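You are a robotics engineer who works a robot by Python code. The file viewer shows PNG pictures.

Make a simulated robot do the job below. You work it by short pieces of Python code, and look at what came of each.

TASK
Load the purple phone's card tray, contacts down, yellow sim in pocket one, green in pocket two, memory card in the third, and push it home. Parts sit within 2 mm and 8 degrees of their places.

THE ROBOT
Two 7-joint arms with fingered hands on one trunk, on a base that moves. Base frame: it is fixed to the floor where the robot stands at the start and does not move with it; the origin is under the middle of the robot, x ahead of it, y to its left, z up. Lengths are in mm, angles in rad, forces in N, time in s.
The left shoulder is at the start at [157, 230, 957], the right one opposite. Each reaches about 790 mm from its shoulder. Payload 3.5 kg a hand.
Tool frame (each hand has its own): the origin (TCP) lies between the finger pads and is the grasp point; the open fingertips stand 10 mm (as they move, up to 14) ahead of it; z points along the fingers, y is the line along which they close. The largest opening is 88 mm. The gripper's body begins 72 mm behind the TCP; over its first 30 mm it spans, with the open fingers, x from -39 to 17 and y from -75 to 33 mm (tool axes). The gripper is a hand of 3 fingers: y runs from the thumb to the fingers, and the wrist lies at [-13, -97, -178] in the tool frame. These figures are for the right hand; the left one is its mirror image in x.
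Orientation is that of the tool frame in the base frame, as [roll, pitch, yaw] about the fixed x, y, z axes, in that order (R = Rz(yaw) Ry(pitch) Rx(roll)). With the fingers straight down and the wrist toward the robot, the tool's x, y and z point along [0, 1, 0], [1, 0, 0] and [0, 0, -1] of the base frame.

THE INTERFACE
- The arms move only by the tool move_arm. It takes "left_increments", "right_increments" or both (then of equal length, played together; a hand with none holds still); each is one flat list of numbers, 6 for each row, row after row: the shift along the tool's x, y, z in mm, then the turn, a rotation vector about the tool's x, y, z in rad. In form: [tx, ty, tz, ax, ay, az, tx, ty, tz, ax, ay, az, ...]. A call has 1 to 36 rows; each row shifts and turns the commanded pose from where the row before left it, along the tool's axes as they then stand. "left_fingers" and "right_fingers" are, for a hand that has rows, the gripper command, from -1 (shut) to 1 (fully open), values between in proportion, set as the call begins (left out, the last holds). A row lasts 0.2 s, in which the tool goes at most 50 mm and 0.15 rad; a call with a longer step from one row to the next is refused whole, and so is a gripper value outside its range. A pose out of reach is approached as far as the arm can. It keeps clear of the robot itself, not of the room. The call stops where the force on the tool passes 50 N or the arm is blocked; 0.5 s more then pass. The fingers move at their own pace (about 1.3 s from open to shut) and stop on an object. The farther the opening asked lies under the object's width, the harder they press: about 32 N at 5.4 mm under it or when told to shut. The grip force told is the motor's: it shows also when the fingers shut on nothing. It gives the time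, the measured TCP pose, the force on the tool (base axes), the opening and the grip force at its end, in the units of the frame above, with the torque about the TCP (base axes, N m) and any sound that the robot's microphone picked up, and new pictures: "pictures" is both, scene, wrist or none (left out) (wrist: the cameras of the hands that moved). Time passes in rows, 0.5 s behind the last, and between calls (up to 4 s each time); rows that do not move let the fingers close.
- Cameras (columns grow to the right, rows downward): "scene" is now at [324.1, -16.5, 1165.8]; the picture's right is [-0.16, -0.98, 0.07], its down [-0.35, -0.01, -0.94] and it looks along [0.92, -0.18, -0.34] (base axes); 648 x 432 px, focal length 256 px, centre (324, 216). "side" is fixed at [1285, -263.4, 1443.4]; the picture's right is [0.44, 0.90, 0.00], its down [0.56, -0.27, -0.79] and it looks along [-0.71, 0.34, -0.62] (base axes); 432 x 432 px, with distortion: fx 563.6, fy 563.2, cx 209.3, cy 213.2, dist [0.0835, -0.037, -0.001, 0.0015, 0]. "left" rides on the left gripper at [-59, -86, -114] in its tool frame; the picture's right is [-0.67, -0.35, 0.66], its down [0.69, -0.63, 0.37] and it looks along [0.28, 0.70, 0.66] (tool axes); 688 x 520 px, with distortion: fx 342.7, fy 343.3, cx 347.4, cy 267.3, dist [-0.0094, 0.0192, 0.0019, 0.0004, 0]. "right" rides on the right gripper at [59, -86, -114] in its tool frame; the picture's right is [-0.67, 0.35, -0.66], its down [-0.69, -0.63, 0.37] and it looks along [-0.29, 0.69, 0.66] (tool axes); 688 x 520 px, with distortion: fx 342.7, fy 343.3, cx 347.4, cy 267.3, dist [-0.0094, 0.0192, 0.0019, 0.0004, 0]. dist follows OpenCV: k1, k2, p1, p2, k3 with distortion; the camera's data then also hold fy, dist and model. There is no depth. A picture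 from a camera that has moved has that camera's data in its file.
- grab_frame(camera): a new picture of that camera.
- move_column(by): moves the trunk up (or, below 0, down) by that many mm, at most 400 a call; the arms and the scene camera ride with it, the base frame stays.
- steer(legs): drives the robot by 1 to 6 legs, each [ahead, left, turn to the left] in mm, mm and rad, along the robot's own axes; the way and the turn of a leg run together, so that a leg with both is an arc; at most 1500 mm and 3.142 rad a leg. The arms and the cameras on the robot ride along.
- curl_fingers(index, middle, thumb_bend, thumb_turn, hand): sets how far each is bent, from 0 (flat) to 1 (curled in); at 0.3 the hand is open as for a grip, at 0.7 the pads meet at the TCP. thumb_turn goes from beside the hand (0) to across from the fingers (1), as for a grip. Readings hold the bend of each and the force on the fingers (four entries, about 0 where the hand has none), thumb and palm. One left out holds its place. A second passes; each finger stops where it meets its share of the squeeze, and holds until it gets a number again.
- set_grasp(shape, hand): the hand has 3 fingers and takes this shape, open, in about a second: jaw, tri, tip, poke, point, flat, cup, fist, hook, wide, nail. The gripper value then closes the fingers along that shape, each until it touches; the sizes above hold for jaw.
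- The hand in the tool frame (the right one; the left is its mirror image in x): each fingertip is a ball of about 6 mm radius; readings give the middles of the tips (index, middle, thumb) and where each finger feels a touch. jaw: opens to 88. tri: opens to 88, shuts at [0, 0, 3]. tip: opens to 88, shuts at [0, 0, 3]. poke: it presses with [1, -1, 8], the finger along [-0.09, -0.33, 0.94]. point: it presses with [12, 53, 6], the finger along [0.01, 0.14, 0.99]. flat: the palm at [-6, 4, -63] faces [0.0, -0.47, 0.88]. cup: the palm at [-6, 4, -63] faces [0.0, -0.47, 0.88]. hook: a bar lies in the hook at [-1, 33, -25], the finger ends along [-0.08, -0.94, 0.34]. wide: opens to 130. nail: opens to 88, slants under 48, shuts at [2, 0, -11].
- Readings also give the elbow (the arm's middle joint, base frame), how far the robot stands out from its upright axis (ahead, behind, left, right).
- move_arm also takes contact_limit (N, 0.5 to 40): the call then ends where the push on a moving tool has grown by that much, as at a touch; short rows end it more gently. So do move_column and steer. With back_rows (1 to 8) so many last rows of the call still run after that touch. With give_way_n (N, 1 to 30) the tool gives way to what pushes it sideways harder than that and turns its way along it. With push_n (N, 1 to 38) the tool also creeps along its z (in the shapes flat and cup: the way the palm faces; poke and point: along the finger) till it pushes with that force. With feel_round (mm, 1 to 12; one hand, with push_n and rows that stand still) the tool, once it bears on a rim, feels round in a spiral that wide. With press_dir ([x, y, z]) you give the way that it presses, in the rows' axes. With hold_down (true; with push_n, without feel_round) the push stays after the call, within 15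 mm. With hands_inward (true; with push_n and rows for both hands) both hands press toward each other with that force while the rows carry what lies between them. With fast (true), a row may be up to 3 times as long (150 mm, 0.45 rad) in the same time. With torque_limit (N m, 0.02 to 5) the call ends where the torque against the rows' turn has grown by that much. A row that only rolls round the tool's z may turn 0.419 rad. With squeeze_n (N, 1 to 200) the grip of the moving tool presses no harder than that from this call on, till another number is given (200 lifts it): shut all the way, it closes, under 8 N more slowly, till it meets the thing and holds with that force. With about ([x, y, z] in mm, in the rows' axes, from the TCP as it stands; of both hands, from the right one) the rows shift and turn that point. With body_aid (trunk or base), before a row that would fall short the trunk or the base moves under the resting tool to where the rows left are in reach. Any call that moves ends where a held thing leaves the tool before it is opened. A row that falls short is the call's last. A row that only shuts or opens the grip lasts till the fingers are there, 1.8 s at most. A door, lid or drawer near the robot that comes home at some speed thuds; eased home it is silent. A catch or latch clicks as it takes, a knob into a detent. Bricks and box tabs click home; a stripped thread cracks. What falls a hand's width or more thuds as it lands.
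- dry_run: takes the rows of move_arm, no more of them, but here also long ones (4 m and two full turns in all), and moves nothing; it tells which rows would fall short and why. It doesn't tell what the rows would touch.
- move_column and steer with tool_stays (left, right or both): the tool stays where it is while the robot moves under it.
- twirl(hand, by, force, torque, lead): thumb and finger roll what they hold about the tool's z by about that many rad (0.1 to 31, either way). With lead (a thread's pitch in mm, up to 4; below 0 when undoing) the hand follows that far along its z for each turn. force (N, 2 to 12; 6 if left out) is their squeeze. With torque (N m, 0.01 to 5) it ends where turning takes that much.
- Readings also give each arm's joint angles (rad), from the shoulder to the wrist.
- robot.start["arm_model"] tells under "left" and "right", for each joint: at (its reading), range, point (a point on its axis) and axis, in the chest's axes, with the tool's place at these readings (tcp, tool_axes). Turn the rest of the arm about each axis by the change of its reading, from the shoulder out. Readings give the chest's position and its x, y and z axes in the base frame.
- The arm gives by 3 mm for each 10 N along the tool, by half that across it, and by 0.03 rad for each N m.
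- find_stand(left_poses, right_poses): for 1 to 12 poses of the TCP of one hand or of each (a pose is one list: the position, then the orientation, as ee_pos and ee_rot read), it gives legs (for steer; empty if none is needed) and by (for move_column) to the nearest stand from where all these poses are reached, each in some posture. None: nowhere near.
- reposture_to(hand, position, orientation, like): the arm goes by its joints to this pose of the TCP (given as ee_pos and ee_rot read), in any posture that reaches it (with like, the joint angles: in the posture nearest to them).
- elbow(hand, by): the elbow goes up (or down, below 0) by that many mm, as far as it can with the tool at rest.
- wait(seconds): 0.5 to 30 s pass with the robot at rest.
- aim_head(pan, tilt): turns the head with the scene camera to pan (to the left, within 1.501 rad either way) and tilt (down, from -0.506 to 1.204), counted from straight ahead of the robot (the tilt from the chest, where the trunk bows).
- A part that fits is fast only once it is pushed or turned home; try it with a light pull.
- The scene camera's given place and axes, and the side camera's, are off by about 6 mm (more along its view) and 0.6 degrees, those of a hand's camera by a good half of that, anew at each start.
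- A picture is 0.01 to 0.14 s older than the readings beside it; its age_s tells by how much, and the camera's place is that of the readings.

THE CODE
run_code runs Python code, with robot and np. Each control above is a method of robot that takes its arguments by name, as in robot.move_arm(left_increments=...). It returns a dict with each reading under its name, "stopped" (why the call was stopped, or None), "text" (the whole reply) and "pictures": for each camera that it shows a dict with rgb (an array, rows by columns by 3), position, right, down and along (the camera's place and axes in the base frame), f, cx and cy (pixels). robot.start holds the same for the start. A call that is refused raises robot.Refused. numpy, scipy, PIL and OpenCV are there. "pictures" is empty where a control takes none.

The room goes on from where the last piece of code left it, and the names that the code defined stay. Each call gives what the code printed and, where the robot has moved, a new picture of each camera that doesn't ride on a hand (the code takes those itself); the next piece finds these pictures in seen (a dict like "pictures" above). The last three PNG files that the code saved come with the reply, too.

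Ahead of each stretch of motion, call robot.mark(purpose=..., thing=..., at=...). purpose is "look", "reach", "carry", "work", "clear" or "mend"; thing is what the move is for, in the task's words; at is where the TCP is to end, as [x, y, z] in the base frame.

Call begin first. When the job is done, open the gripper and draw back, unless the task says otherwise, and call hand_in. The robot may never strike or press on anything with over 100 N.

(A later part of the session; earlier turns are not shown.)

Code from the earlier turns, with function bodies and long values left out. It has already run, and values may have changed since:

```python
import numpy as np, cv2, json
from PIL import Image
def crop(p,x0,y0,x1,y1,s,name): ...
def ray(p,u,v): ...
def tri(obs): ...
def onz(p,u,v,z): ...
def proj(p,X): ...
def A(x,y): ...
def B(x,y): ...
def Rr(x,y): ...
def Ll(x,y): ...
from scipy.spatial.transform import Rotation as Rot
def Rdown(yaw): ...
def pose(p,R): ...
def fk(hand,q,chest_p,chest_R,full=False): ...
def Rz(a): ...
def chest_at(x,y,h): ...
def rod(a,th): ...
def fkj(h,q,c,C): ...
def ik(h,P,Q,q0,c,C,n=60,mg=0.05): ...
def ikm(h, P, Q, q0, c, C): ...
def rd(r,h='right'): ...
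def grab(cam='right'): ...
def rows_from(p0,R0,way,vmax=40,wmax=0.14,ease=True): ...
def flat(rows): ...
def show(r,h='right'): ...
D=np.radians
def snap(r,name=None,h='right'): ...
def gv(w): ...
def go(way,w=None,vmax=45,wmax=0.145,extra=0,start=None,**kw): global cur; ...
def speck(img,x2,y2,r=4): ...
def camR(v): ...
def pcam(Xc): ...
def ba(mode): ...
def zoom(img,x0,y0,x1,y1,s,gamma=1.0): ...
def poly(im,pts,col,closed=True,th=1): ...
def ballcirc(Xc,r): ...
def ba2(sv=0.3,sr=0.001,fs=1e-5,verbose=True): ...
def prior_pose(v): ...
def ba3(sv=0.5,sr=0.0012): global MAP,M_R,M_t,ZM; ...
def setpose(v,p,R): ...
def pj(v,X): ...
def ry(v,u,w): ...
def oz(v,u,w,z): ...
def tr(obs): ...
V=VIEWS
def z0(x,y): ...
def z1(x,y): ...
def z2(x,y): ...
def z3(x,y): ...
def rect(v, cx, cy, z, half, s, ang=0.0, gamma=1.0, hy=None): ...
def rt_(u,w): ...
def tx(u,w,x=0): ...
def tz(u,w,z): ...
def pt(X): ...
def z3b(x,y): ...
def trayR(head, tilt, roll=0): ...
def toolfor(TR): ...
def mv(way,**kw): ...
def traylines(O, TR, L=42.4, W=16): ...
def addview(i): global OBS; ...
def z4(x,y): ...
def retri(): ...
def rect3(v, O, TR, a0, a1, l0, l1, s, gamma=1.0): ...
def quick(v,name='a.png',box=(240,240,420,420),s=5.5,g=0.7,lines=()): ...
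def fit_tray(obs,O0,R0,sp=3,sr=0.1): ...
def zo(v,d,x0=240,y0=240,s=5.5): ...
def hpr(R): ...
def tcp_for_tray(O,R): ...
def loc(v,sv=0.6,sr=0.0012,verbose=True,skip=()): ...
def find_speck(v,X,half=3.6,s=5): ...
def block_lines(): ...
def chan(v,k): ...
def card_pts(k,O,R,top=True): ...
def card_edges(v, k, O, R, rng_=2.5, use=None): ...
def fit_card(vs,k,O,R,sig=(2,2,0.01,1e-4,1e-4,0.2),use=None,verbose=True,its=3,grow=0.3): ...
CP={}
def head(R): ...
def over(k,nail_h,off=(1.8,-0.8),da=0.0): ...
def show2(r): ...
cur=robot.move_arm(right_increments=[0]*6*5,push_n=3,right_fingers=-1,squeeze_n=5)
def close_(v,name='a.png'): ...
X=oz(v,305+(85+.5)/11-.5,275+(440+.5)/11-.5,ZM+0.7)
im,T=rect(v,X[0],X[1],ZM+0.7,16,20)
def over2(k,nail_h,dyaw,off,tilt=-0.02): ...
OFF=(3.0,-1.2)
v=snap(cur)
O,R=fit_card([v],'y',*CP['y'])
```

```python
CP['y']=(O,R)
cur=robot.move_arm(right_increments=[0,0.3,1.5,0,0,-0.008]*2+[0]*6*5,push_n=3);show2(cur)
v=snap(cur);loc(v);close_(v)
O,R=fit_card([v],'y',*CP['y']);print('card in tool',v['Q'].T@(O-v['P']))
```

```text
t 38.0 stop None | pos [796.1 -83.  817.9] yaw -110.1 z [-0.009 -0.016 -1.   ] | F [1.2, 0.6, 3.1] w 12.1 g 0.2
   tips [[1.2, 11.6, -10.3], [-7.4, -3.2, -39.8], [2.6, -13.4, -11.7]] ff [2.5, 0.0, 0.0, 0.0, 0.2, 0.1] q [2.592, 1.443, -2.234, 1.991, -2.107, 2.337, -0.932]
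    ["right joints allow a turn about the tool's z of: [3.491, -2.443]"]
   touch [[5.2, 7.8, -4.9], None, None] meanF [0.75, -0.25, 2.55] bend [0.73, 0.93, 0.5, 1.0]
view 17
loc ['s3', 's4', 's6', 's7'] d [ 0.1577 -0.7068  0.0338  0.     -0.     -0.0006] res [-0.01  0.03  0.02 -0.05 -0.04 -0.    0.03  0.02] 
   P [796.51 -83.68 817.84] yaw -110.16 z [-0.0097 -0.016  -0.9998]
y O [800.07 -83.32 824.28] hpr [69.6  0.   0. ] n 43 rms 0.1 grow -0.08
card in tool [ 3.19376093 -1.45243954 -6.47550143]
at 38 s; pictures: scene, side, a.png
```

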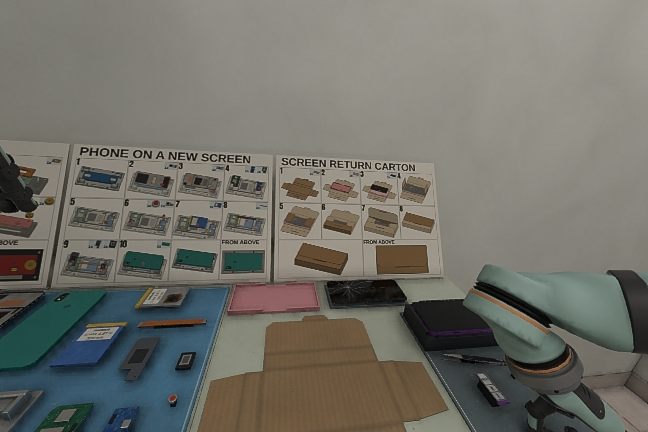

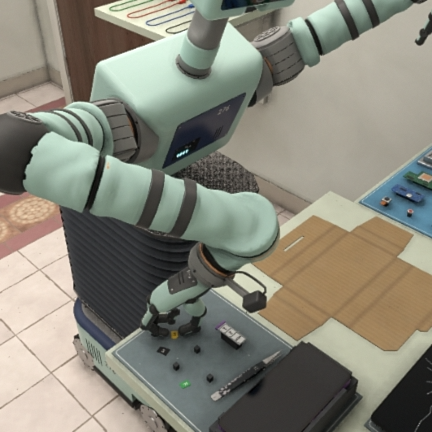

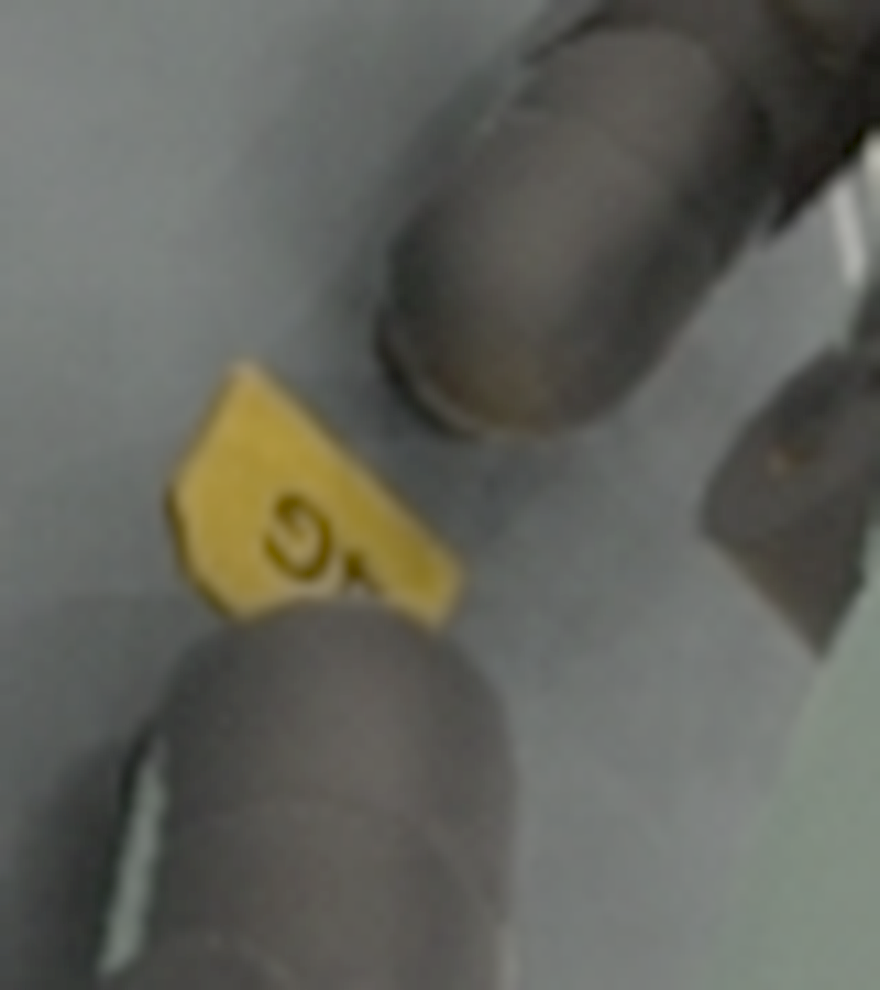

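```python
cur=robot.move_arm(right_increments=[0,0,0,-0.02,0,0]+[0]*6*2,push_n=3.5,about=[2,8,-5]);show2(cur)
if cur['right_finger forces'][4]>0.6:
    cur=robot.move_arm(right_increments=[0]*6*5,push_n=3.5,right_fingers=-1,squeeze_n=4);show2(cur)
v=snap(cur);loc(v);close_(v)
```

```text
t 38.9 stop None | pos [796.1 -82.6 817.7] yaw -109.8 z [-0.016 -0.035 -0.999] | F [0.7, 0.7, 3.8] w 13.1 g 0.1
   tips [[1.2, 11.6, -10.3], [-7.4, -3.2, -39.8], [2.3, -12.2, -12.0]] ff [2.0, 0.1, 0.0, 0.1, 2.1, 0.1] q [2.592, 1.428, -2.243, 1.986, -2.11, 2.344, -0.941]
    ["right joints allow a turn about the tool's z of: [3.491, -2.443]"]
   touch [[5.0, 9.1, -4.5], None, [2.6, -13.7, -6.4]] meanF [0.6, 0.41, 3.4] bend [0.73, 0.93, 0.5, 1.0]
t 40.4 stop None | pos [796.1 -82.8 817.6] yaw -109.9 z [-0.013 -0.033 -0.999] | F [-0.6, 1.1, 1.1] w 1.4 g 4.0
   tips [[4.4, 4.2, -12.6], [-7.4, -3.1, -45.2], [1.9, -6.6, -13.6]] ff [1.5, 0.1, 0.0, 0.0, 0.0, 0.0] q [2.594, 1.428, -2.243, 1.988, -2.11, 2.346, -0.941]
    ["right joints allow a turn about the tool's z of: [3.491, -2.443]"]
   touch [[5.3, 2.5, -8.4], None, None] meanF [-0.18, -0.48, 3.22] bend [0.76, 0.97, 0.51, 1.0]
view 18
loc ['s3', 's4', 's6', 's7'] d [0.718  0.1652 0.1354 0.0004 0.0008 0.0005] res [ 0.09 -0.05 -0.01  0.01 -0.14 -0.01  0.07  0.05] 
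   P [796.52 -83.4  817.62] yaw -109.82 z [-0.0151 -0.0323 -0.9994]
at 40 s; pictures: scene, side, a.png
```

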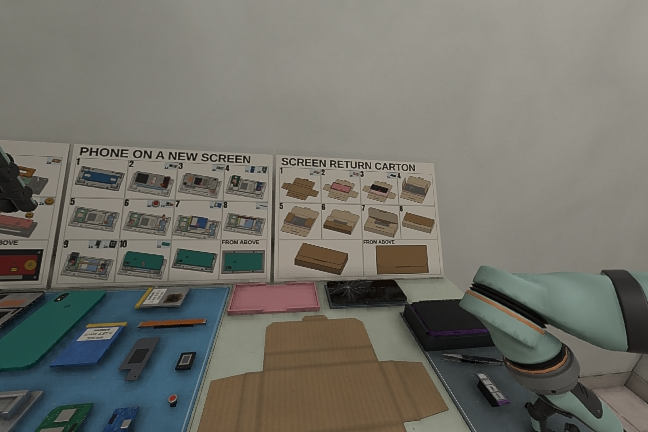

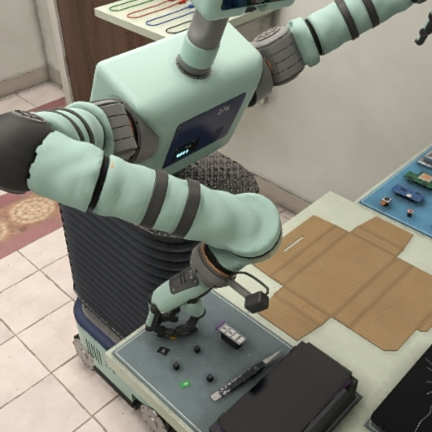

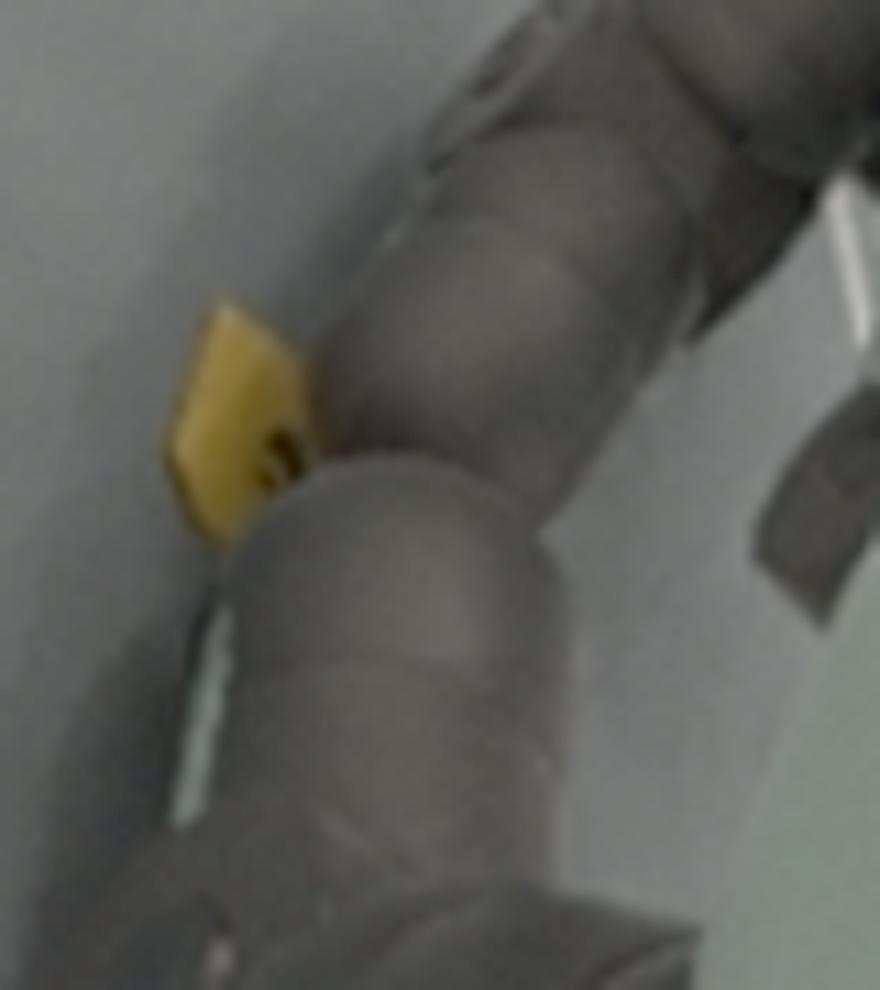

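```python
r=robot.wait(seconds=0.5);show2(r)
v2=snap(r);loc(v2)
im,T=zoom(v2['rgb'],312,295,347,335,25,0.6);Image.fromarray(im).save('a.png')
def zz(x,y): return (305+(x+.5)/11-.5,275+(y+.5)/11-.5)
pts=[oz(v,*zz(*xy),ZM+0.75) for xy in [(223,298),(170,452),(200,525),(300,355)]]
for p in pts: print((v['Q'].T@(p-v['P'])).round(2))
print(np.linalg.norm(pts[0]-pts[1]),np.linalg.norm(pts[1]-pts[2]))
im,T=zoom(seen['side']['rgb'],145,305,205,355,15,0.7);Image.fromarray(im).save('b.png')
```

```text
t 41.0 stop None | pos [796.2 -82.8 817.8] yaw -109.9 z [-0.015 -0.032 -0.999] | F [-0.2, -1.4, 1.5] w 0.1 g 4.1
   tips [[4.3, 4.1, -11.2], [-6.9, -2.0, -45.9], [2.5, -5.7, -12.0]] ff [0.0, 0.0, 0.1, 0.0, 0.0, 0.1] q [2.592, 1.428, -2.243, 1.986, -2.11, 2.346, -0.942]
   touch None meanF [0.4, -0.01, 1.45] bend [0.76, 0.98, 0.53, 1.0]
view 19
loc ['s3', 's4', 's6', 's7'] d [0.7429 0.1224 0.0782 0.0002 0.0006 0.0001] res [ 0.07 -0.02 -0.02 -0.02 -0.11  0.01  0.07  0.03] 
   P [796.64 -83.48 817.75] yaw -109.84 z [-0.0159 -0.0322 -0.9994]
[11.47  4.27 -6.54]
[10.41 -2.88 -6.79]
[ 7.99 -4.4  -6.84]
[ 7.51  4.9  -6.51]
7.233931409610893 2.8607502317802864
at 41 s; pictures: scene, side, a.png, b.png
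```

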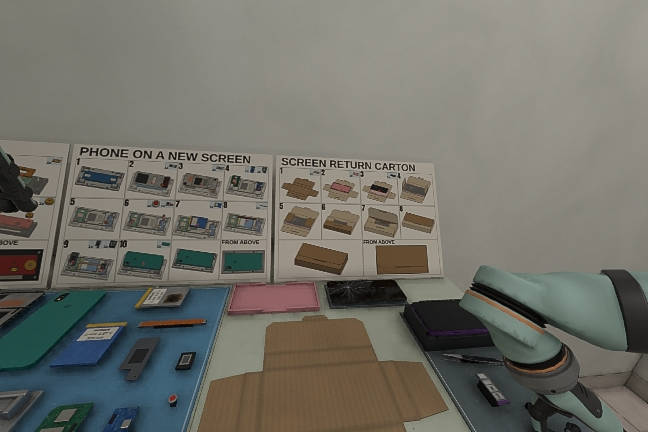

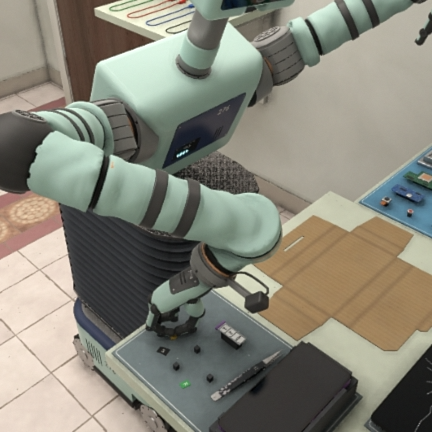

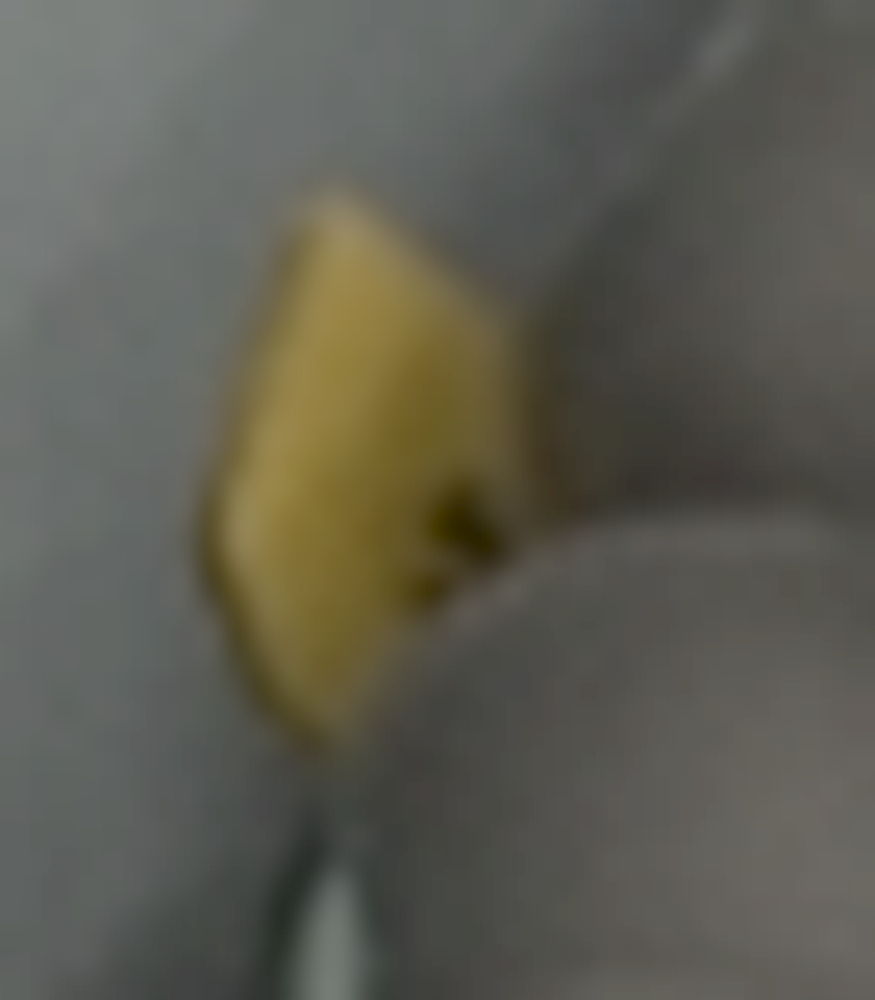

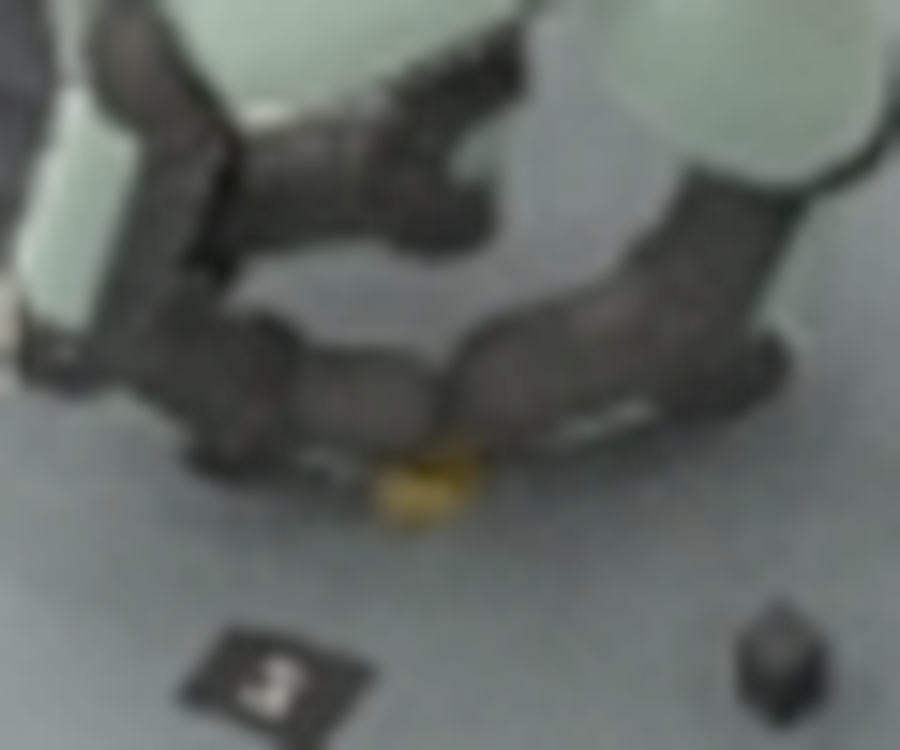

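```python
cur=robot.move_arm(right_increments=[0,0,-2,0,0,0]*2+[0]*6);show2(cur)
v=snap(cur);loc(v);close_(v)
```

```text
t 41.9 stop stopped in row 3 (right hand): the held thing left the tool; the commanded pose is now the measured one | pos [798.  -82.9 820.4] yaw -109.9 z [-0.015 -0.032 -0.999] | F [-0.2, -0.5, -0.3] w 0.0 g 4.0
   tips [[3.0, 3.3, -10.9], [-6.9, -2.0, -45.9], [2.5, -5.7, -12.0]] ff [0.0, 0.1, 0.1, 0.0, 0.0, 0.0] q [2.601, 1.424, -2.246, 1.981, -2.11, 2.351, -0.951]
    ["right joints allow a turn about the tool's z of: [3.491, -2.443]", 'stopped in row 3 (right hand): the held thing left the tool; the commanded pose is now the measured one']
   touch None meanF None bend [0.76, 0.98, 0.53, 1.0]
view 20
loc ['s3', 's4', 's6', 's7'] d [-0.1059 -0.5594  0.2083  0.0006  0.0005  0.0005] res [ 0.07 -0.03 -0.01 -0.01 -0.04  0.   -0.01  0.04] 
   P [797.85 -82.98 819.92] yaw -109.83 z [-0.0163 -0.0325 -0.9993]
at 42 s; pictures: scene, side, a.png
```

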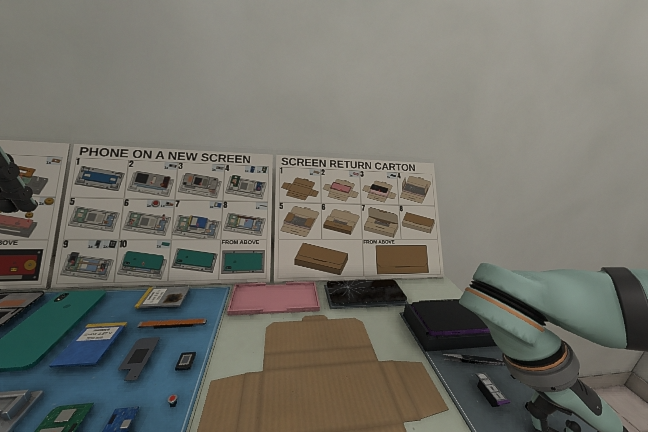

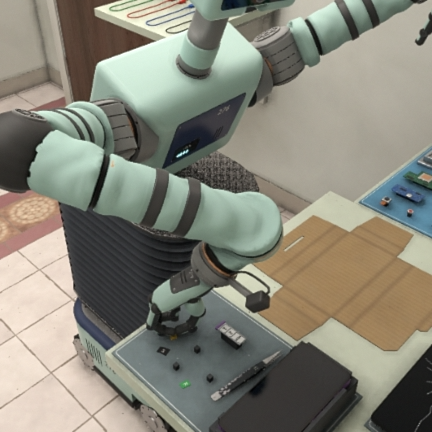

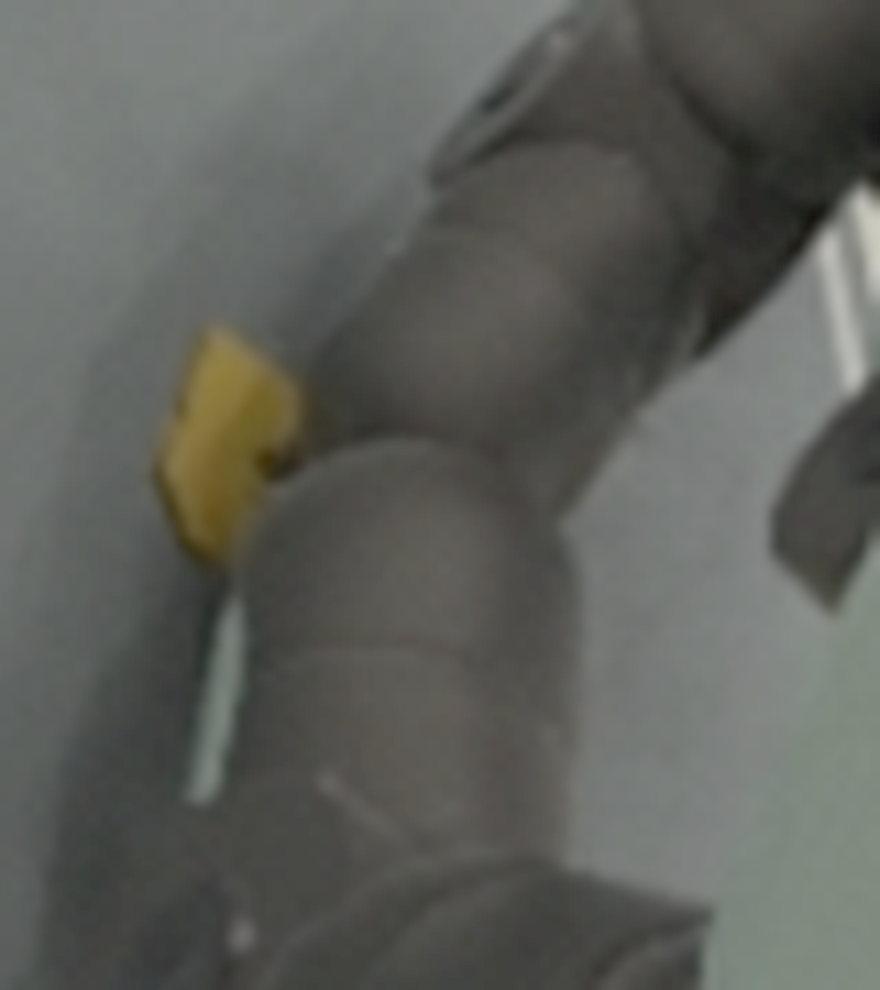

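```python
v=V[-1]
O,R=fit_card([V[18]],'y',V[18]['P']+V[18]['Q']@np.array([4.8,0.7,-6.6]),Rz(D(78.5)),sig=(2,2,0.01,1e-4,1e-4,0.2),use=lambda i,m:m[1]<-2.5,grow=0.05)
O,R=fit_card([v],'y',O,R,sig=(2,2,0.01,1e-4,1e-4,0.2),use=lambda i,m:m[1]<-2.5,grow=0.05)
CP['y']=(O,R)
def over3(k,nail_h,dyaw,off,tilt=-0.04,roll=0.08):
    O,R=CP[k];Q=Rdown(head(R)+D(dyaw))@Rot.from_rotvec([tilt,roll,0]).as_matrix()
    return np.r_[O[:2],ZM+nail_h]-Q@np.array([off[0],off[1],-5.0]),Q
OFF=(1.8,-0.6)
print(over3('y',3,180,OFF)[0],v['P'])
v=mv([over3('y',3.5,180,OFF)],w=4,wmax=0.06,extra=3);close_(v);show2(cur)
O,R=fit_card([v],'y',*CP['y'],use=lambda i,m:m[1]<-0.5 or i==4,grow=0.05);print('card in tool',v['Q'].T@(O-v['P']))
```

```text
y O [800.82 -85.56 824.23] hpr [80.16  0.   -0.  ] n 15 rms 0.05 grow 0.0
y O [800.86 -85.43 824.23] hpr [78.23  0.   -0.  ] n 15 rms 0.05 grow -0.0
[799.33168304 -85.9271371  821.42599773] [797.84623604 -82.98175653 819.92388227]
t 43.2 stop None | pos [800.8 -84.6 822.3] yaw -101.7 z [ 0.066 -0.056 -0.996] | F [0.7, 0.3, -0.2] w 4.4 g 0.0
   tips [[3.6, 7.8, -9.9], [-6.4, -2.9, -40.5], [1.4, -9.2, -10.8]] ff [0.0, 0.0, 0.1, 0.1, 0.0, 0.0] q [2.615, 1.457, -2.229, 2.087, -2.243, 2.346, -0.965]
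    ["right joints allow a turn about the tool's z of: [3.665, -2.269]"]
view 21
loc ['s3', 's4', 's6', 's7'] d [ 0.0542 -0.8707  0.3402  0.0002 -0.0001 -0.    ] res [ 0.    0.    0.01  0.    0.01 -0.04 -0.03  0.02] 
   P [799.74 -85.88 821.87] yaw -101.62 z [ 0.067  -0.0544 -0.9963]
   err [ 0.41  0.04 -0.06] rot deg [0.04 0.19 0.24]
t 43.2 stop None | pos [800.8 -84.6 822.3] yaw -101.7 z [ 0.066 -0.056 -0.996] | F [0.7, 0.3, -0.2] w 4.4 g 0.0
   tips [[3.6, 7.8, -9.9], [-6.4, -2.9, -40.5], [1.4, -9.2, -10.8]] ff [0.0, 0.0, 0.1, 0.1, 0.0, 0.0] q [2.615, 1.457, -2.229, 2.087, -2.243, 2.346, -0.965]
    ["right joints allow a turn about the tool's z of: [3.665, -2.269]"]
   touch None meanF [0.19, -0.15, -0.04] bend [0.74, 0.93, 0.5, 1.0]
y O [800.83 -85.42 824.23] hpr [77.64  0.   -0.  ] n 8 rms 0.05 grow -0.0
card in tool [ 1.15662339 -0.57888716 -2.30197326]
at 43 s; pictures: scene, side, a.png
```

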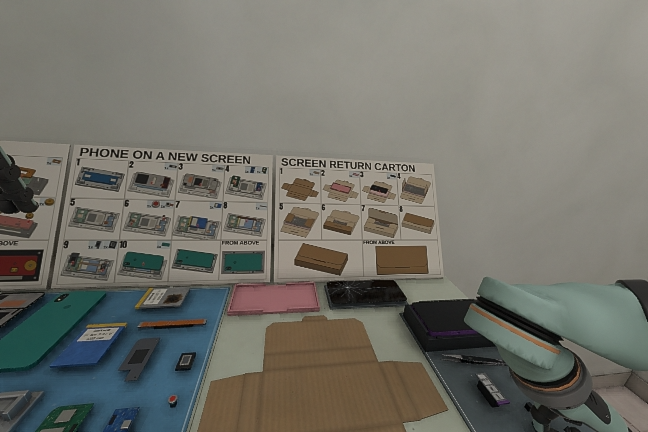

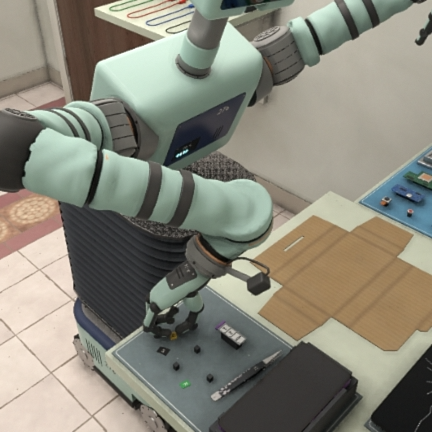

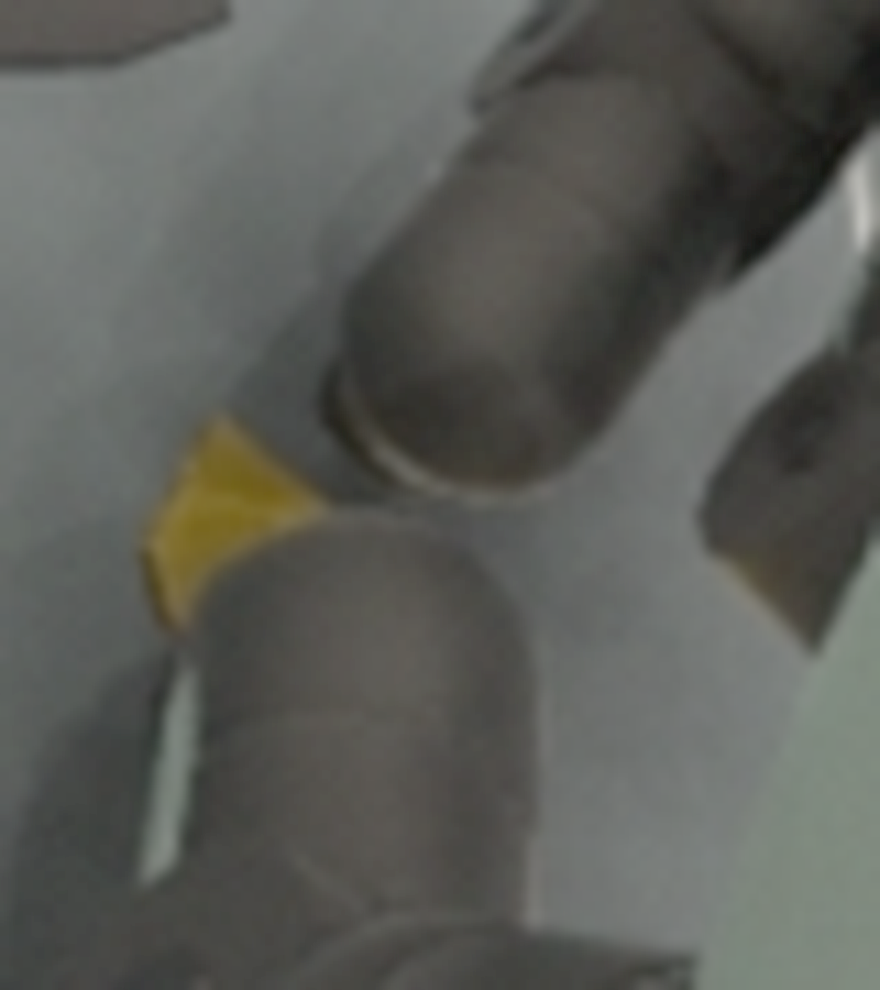

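```python
for xy in [(325,400),(352,445),(405,487)]: print([tz(*zz(*xy),z) for z in(-4.3,-5)])
cur=robot.move_arm(right_increments=[-0.5,0.2,1.5,0,0,0,-0.4,0.1,1.0,0,0,0]+[0]*6*5,push_n=4);show2(cur)
v=snap(cur);loc(v);close_(v)
O,R=fit_card([v],'y',*CP['y'],use=lambda i,m:m[1]<-0.5 or i==4,grow=0.05);print('card in tool',v['Q'].T@(O-v['P']))
```

```text
[array([ 4.64,  5.96, -4.3 ]), array([ 4.98,  5.39, -5.  ])]
[array([ 2.71,  5.27, -4.3 ]), array([ 3.05,  4.7 , -5.  ])]
[array([-0.2 ,  5.59, -4.3 ]), array([ 0.16,  5.02, -5.  ])]
t 45.1 stop None | pos [798.2 -83.8 819.2] yaw -101.6 z [ 0.068 -0.056 -0.996] | F [0.2, 0.7, 6.1] w 3.6 g 0.0
   tips [[3.6, 7.8, -9.9], [-6.4, -2.9, -40.5], [2.1, -8.3, -11.2]] ff [1.5, 0.0, 0.1, 0.1, 4.1, 0.0] q [2.601, 1.456, -2.222, 2.093, -2.241, 2.335, -0.951]
    ["right joints allow a turn about the tool's z of: [3.665, -2.269]"]
   touch [[5.7, 5.2, -4.4], None, [-0.7, -2.9, -5.5]] meanF [0.71, 0.69, 4.92] bend [0.74, 0.93, 0.52, 1.0]
view 22
loc ['s3', 's4', 's6', 's7'] d [ 0.7164 -1.2406 -0.5401  0.0004  0.0003  0.0005] res [ 0.02 -0.04  0.04 -0.01 -0.1   0.01  0.01  0.03] 
   P [798.53 -85.06 818.78] yaw -101.63 z [ 0.0676 -0.0548 -0.9962]
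y O [800.68 -85.39 824.23] hpr [79.39  0.   -0.  ] n 9 rms 0.05 grow -0.0
card in tool [ 2.59464152  0.10704438 -5.26046193]
at 45 s; pictures: scene, side, a.png
```

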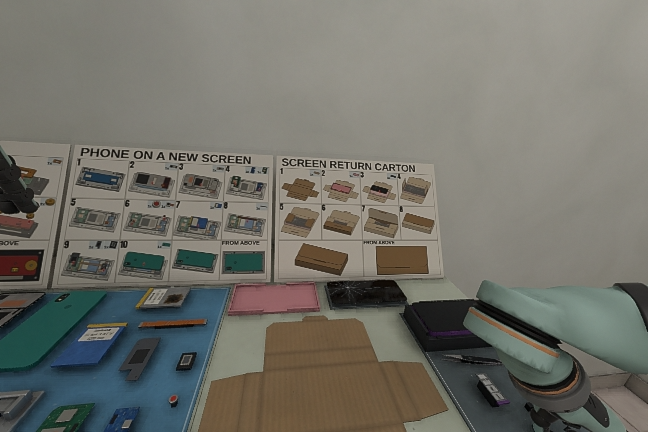

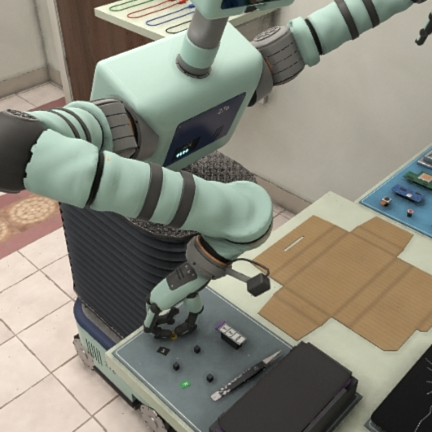

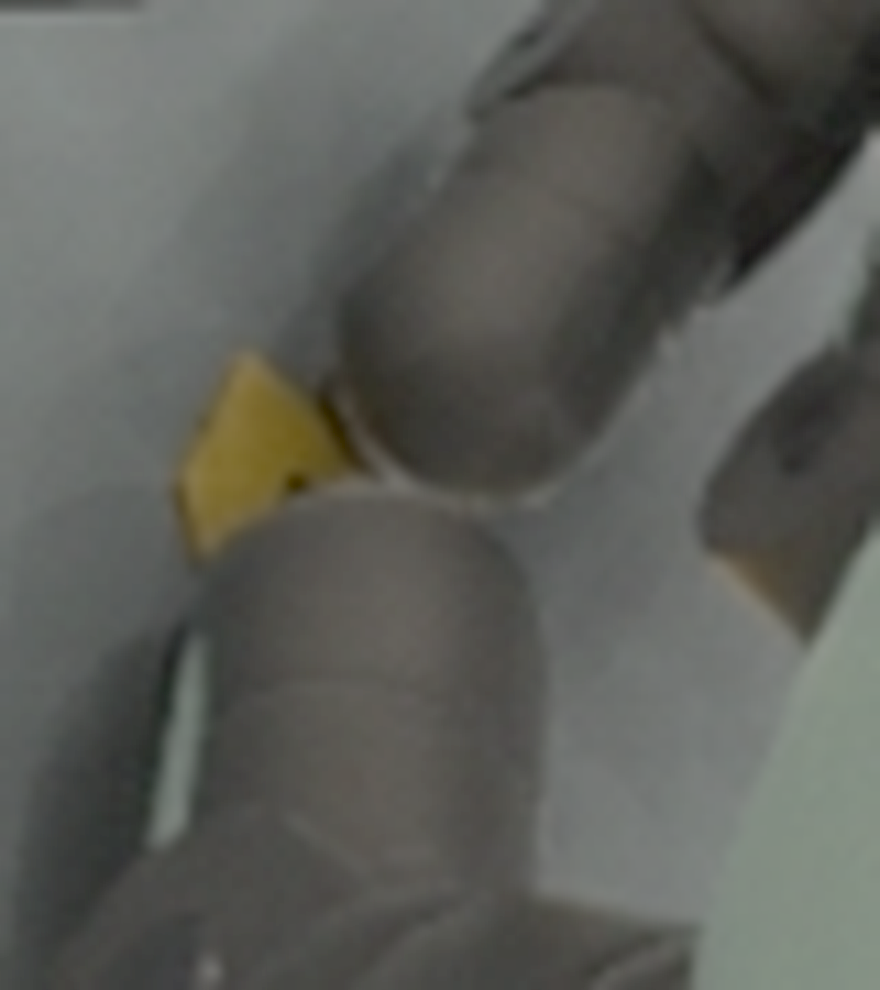

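```python
CP['y']=(np.array([800.8,-85.42,ZM+0.72]),Rz(D(78.5)))
v=V[-1];OFF=(2.2,0.5)
go([(v['P']+[0,0,3.5],v['Q'])],start=(v['P'],v['Q']))
tgt=over3('y',2,180,OFF,tilt=-0.015,roll=0.13)
go([tgt],start=(v['P']+[0,0,2.3],v['Q']),w=9.5,wmax=0.04,extra=2)
v=snap(cur);loc(v);print('card in tool',v['Q'].T@(CP['y'][0]-v['P']))
d=v['Q'].T@(np.r_[CP['y'][0][:2],ZM]-v['P'])-np.array([OFF[0],OFF[1],0]);print(d)
cur=robot.move_arm(right_increments=[float(d[0])*0.7,float(d[1])*0.7,1.0,0,0,0]+[0]*6*5,push_n=4);show2(cur)
v=snap(cur);loc(v);close_(v)
O,R=fit_card([v],'y',*CP['y'],use=lambda i,m:m[1]<-0.5 or i==4,grow=0.05);print('card in tool',v['Q'].T@(O-v['P']))
```

```text
t 46.0 stop None | pos [798.9 -85.4 821. ] yaw -101.7 z [ 0.066 -0.056 -0.996] | F [0.1, 0.1, -0.6] w 4.2 g 0.0
   tips [[3.6, 7.8, -9.9], [-7.6, -3.3, -40.0], [2.8, -10.1, -10.5]] ff [0.0, 0.0, 0.0, 0.0, 0.1, 0.0] q [2.608, 1.459, -2.227, 2.093, -2.243, 2.34, -0.958]
    ["right joints allow a turn about the tool's z of: [3.665, -2.269]"]
t 46.9 stop None | pos [800.  -85.2 819.3] yaw -101.7 z [ 0.124 -0.044 -0.991] | F [0.3, -0.4, 0.6] w 8.9 g 0.2
   tips [[2.9, 10.9, -10.2], [-7.6, -3.3, -40.0], [2.2, -12.4, -12.6]] ff [0.0, 0.1, 0.0, 0.0, 0.1, 0.0] q [2.604, 1.48, -2.211, 2.129, -2.271, 2.323, -0.895]
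    ["right joints allow a turn about the tool's z of: [3.665, -1.222]"]
view 23
loc ['s3', 's4', 's6', 's7'] d [ 0.4745 -0.7748 -0.0214  0.0002  0.0002 -0.0004] res [ 0.02  0.   -0.02 -0.05 -0.02  0.01  0.03  0.04] 
   P [800.   -85.85 819.2 ] yaw -101.78 z [ 0.1241 -0.0441 -0.9913]
card in tool [ 1.3497531  -0.49097679 -4.91806046]
[-0.94417586 -1.00392616 -4.20433105]
t 48.5 stop None | pos [800.1 -84.7 818.5] yaw -101.7 z [ 0.124 -0.044 -0.991] | F [-0.8, 0.9, 3.5] w 10.2 g 0.1
   tips [[2.3, 11.5, -10.4], [-7.6, -3.3, -40.0], [2.1, -11.2, -12.2]] ff [0.4, 0.1, 0.1, 0.0, 3.5, 0.0] q [2.595, 1.477, -2.206, 2.129, -2.267, 2.316, -0.888]
    ["right joints allow a turn about the tool's z of: [3.665, -1.222]"]
   touch [[1.2, 11.2, -5.3], None, [-1.8, -7.3, -5.2]] meanF [-0.04, 0.53, 3.63] bend [0.73, 0.93, 0.5, 1.0]
view 24
loc ['s3', 's4', 's6', 's7'] d [-0.3052 -0.3472 -0.6975 -0.     -0.0002 -0.0006] res [-0.04 -0.    0.02 -0.   -0.01 -0.03  0.03  0.05] 
   P [799.81 -84.8  817.87] yaw -101.75 z [ 0.1239 -0.0436 -0.9913]
y O [800.63 -85.52 824.25] hpr [78.27  0.   -0.  ] n 28 rms 0.15 grow -0.03
card in tool [ 1.77093571  0.65249488 -6.18843709]
at 49 s; pictures: scene, side, a.png
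```

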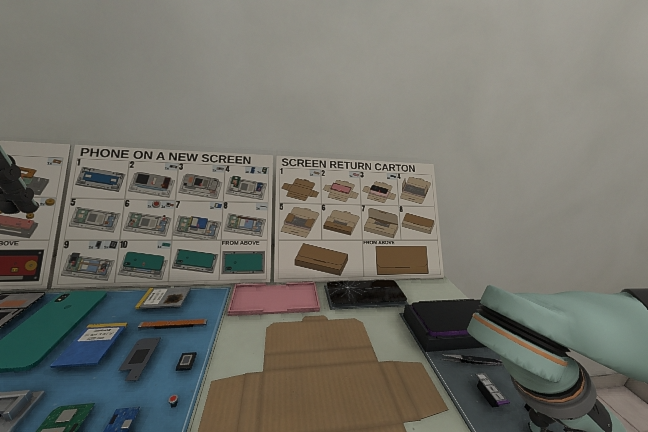

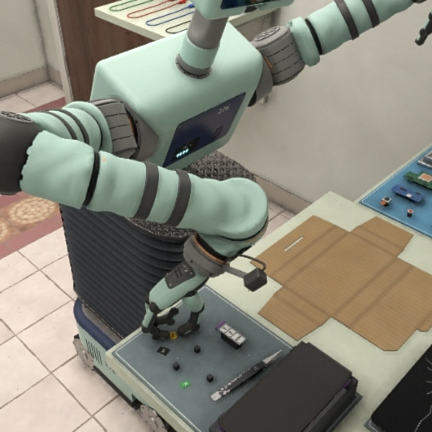

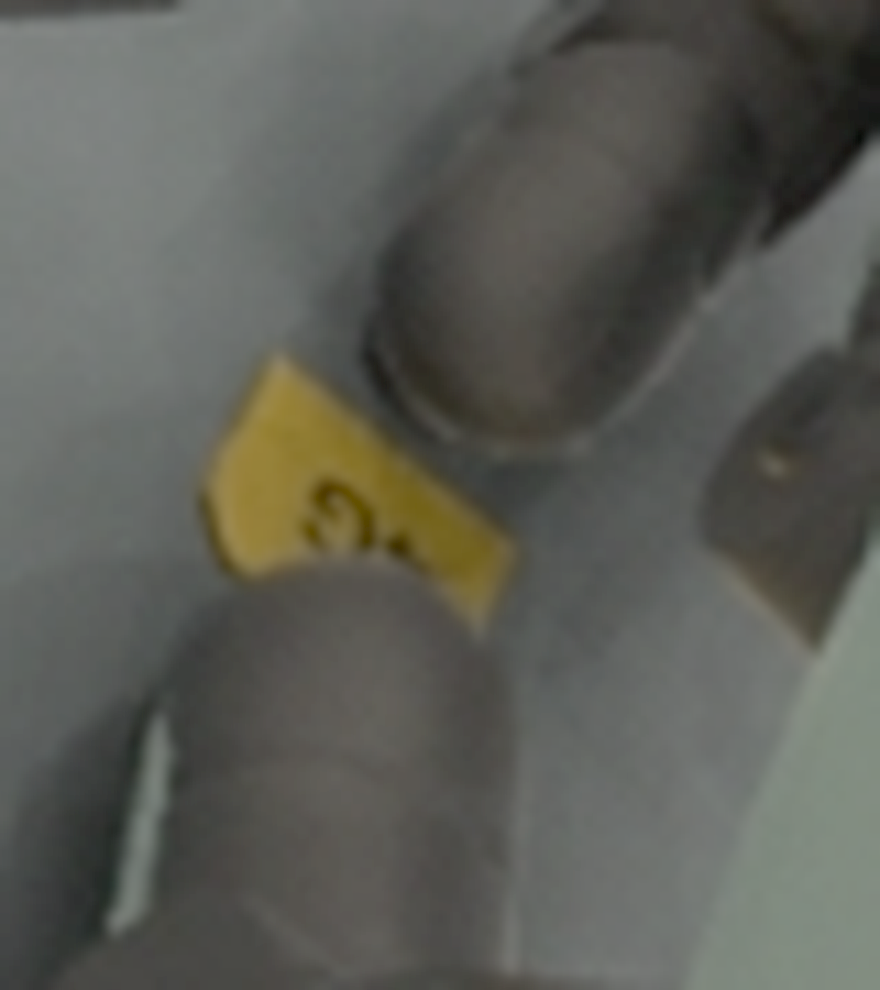

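```python
cur=robot.move_arm(right_increments=[0,0,0,0.015,0,0]+[0]*6*3,push_n=7,about=[0,-7,-5]);show2(cur)
cur=robot.move_arm(right_increments=[0]*6*5,push_n=7,right_fingers=gv(3),squeeze_n=4);show2(cur)
v=snap(cur);loc(v);close_(v)
```

```text
t 49.7 stop None | pos [800.3 -84.5 818.1] yaw -101.7 z [ 0.131 -0.029 -0.991] | F [0.8, 0.3, 6.2] w 10.7 g 0.1
   tips [[2.2, 11.6, -11.1], [-7.6, -3.3, -40.0], [2.1, -11.2, -12.2]] ff [0.9, 0.0, 0.0, 0.0, 5.5, 0.1] q [2.592, 1.491, -2.197, 2.135, -2.265, 2.306, -0.88]
    ["right joints allow a turn about the tool's z of: [3.665, -1.222]"]
   touch [[1.9, 11.4, -5.7], None, [-1.4, -7.0, -6.4]] meanF [0.8, 0.56, 6.39] bend [0.73, 0.93, 0.5, 1.0]
t 51.0 stop None | pos [800.7 -83.8 817. ] yaw -101.7 z [ 0.131 -0.029 -0.991] | F [0.3, 0.9, 7.2] w 8.3 g 4.3
   tips [[3.4, 8.9, -12.3], [-7.0, -2.4, -46.5], [1.6, -9.2, -13.4]] ff [5.2, 0.0, 0.0, 0.1, 5.5, 0.0] q [2.587, 1.489, -2.197, 2.133, -2.265, 2.302, -0.876]
    ["right joints allow a turn about the tool's z of: [3.665, -1.222]"]
   touch [[1.1, 8.2, -6.4], None, [-2.6, -8.0, -7.2]] meanF [-0.05, -0.27, 6.13] bend [0.74, 0.98, 0.5, 1.0]
view 25
loc ['s3', 's4', 's6', 's7'] d [-0.0093 -0.2044 -0.0872 -0.     -0.0001 -0.0009] res [-0.01  0.03 -0.03 -0.05  0.04 -0.    0.01  0.03] 
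   P [800.21 -84.51 816.5 ] yaw -101.78 z [ 0.1322 -0.0288 -0.9908]
at 51 s; pictures: scene, side, a.png
```

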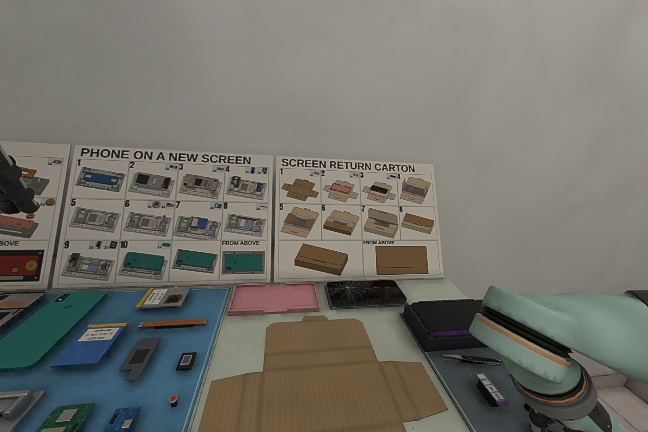

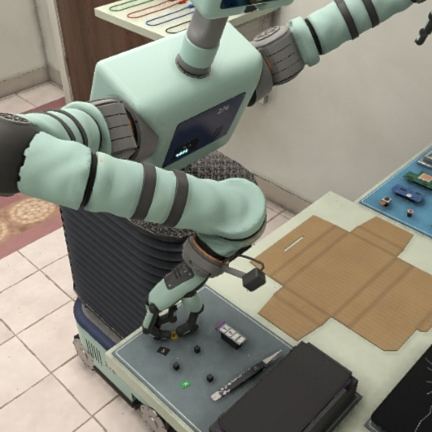

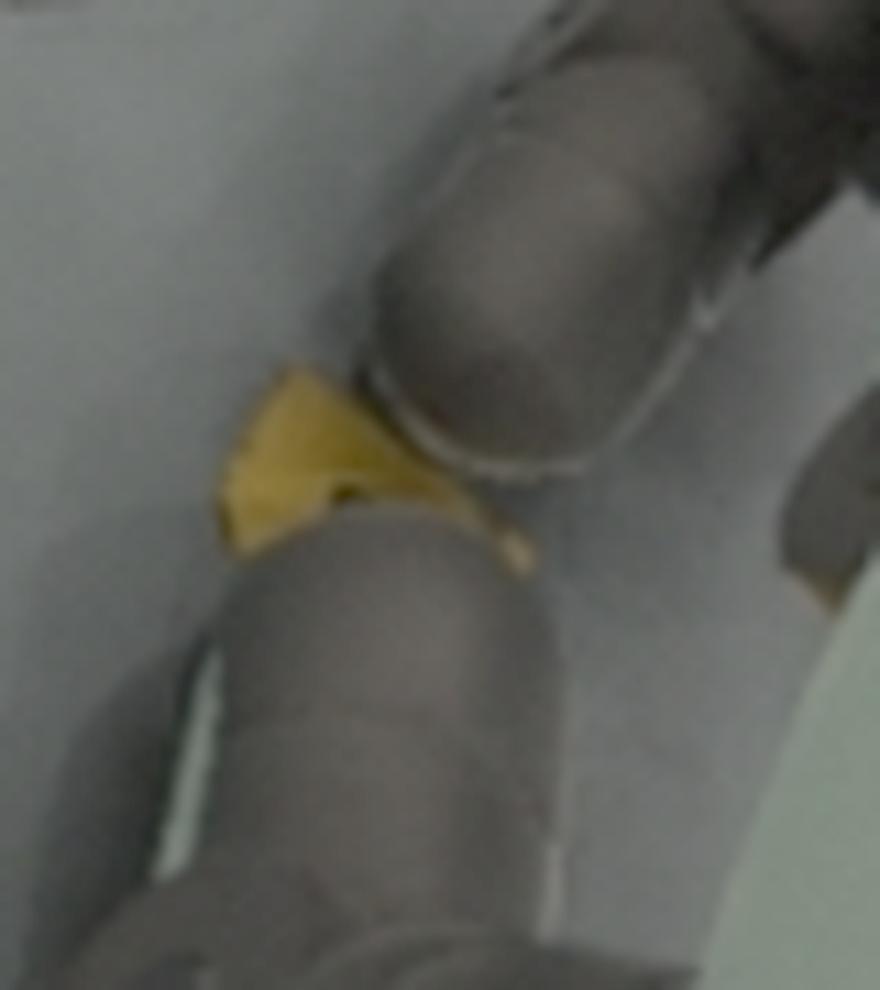

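```python
O,R=fit_card([v],'y',*CP['y'],use=lambda i,m:m[1]<-3.5 or (i==4 and m[1]>4),grow=0.05);print('card in tool',v['Q'].T@(O-v['P']))
cur=robot.move_arm(right_increments=[0]*6*4,push_n=4);show2(cur)
v=snap(cur);loc(v);close_(v)
```

```text
y O [800.81 -85.42 824.25] hpr [79.43  0.    0.  ] n 6 rms 0.02 grow 0.0
card in tool [ 1.82052896  0.7828443  -7.56369827]
t 52.0 stop None | pos [800.6 -83.9 817.3] yaw -101.7 z [ 0.131 -0.029 -0.991] | F [-0.2, 2.3, 4.5] w 7.9 g 4.0
   tips [[3.2, 8.6, -10.7], [-7.0, -2.4, -46.5], [1.6, -9.2, -13.4]] ff [3.6, 0.1, 0.0, 0.0, 3.8, 0.0] q [2.59, 1.489, -2.197, 2.135, -2.267, 2.304, -0.878]
    ["right joints allow a turn about the tool's z of: [3.665, -1.222]"]
   touch [[0.7, 6.5, -6.3], None, [-2.1, -6.3, -5.3]] meanF [-0.08, 0.69, 5.06] bend [0.74, 0.98, 0.5, 1.0]
view 26
loc ['s3', 's4', 's6', 's7'] d [-0.0385 -0.3083 -0.1575 -0.0001 -0.0002 -0.0007] res [-0.03  0.02  0.02 -0.03 -0.03 -0.    0.05  0.02] 
   P [800.12 -84.71 816.71] yaw -101.77 z [ 0.1313 -0.0289 -0.9909]
at 52 s; pictures: scene, side, a.png
```

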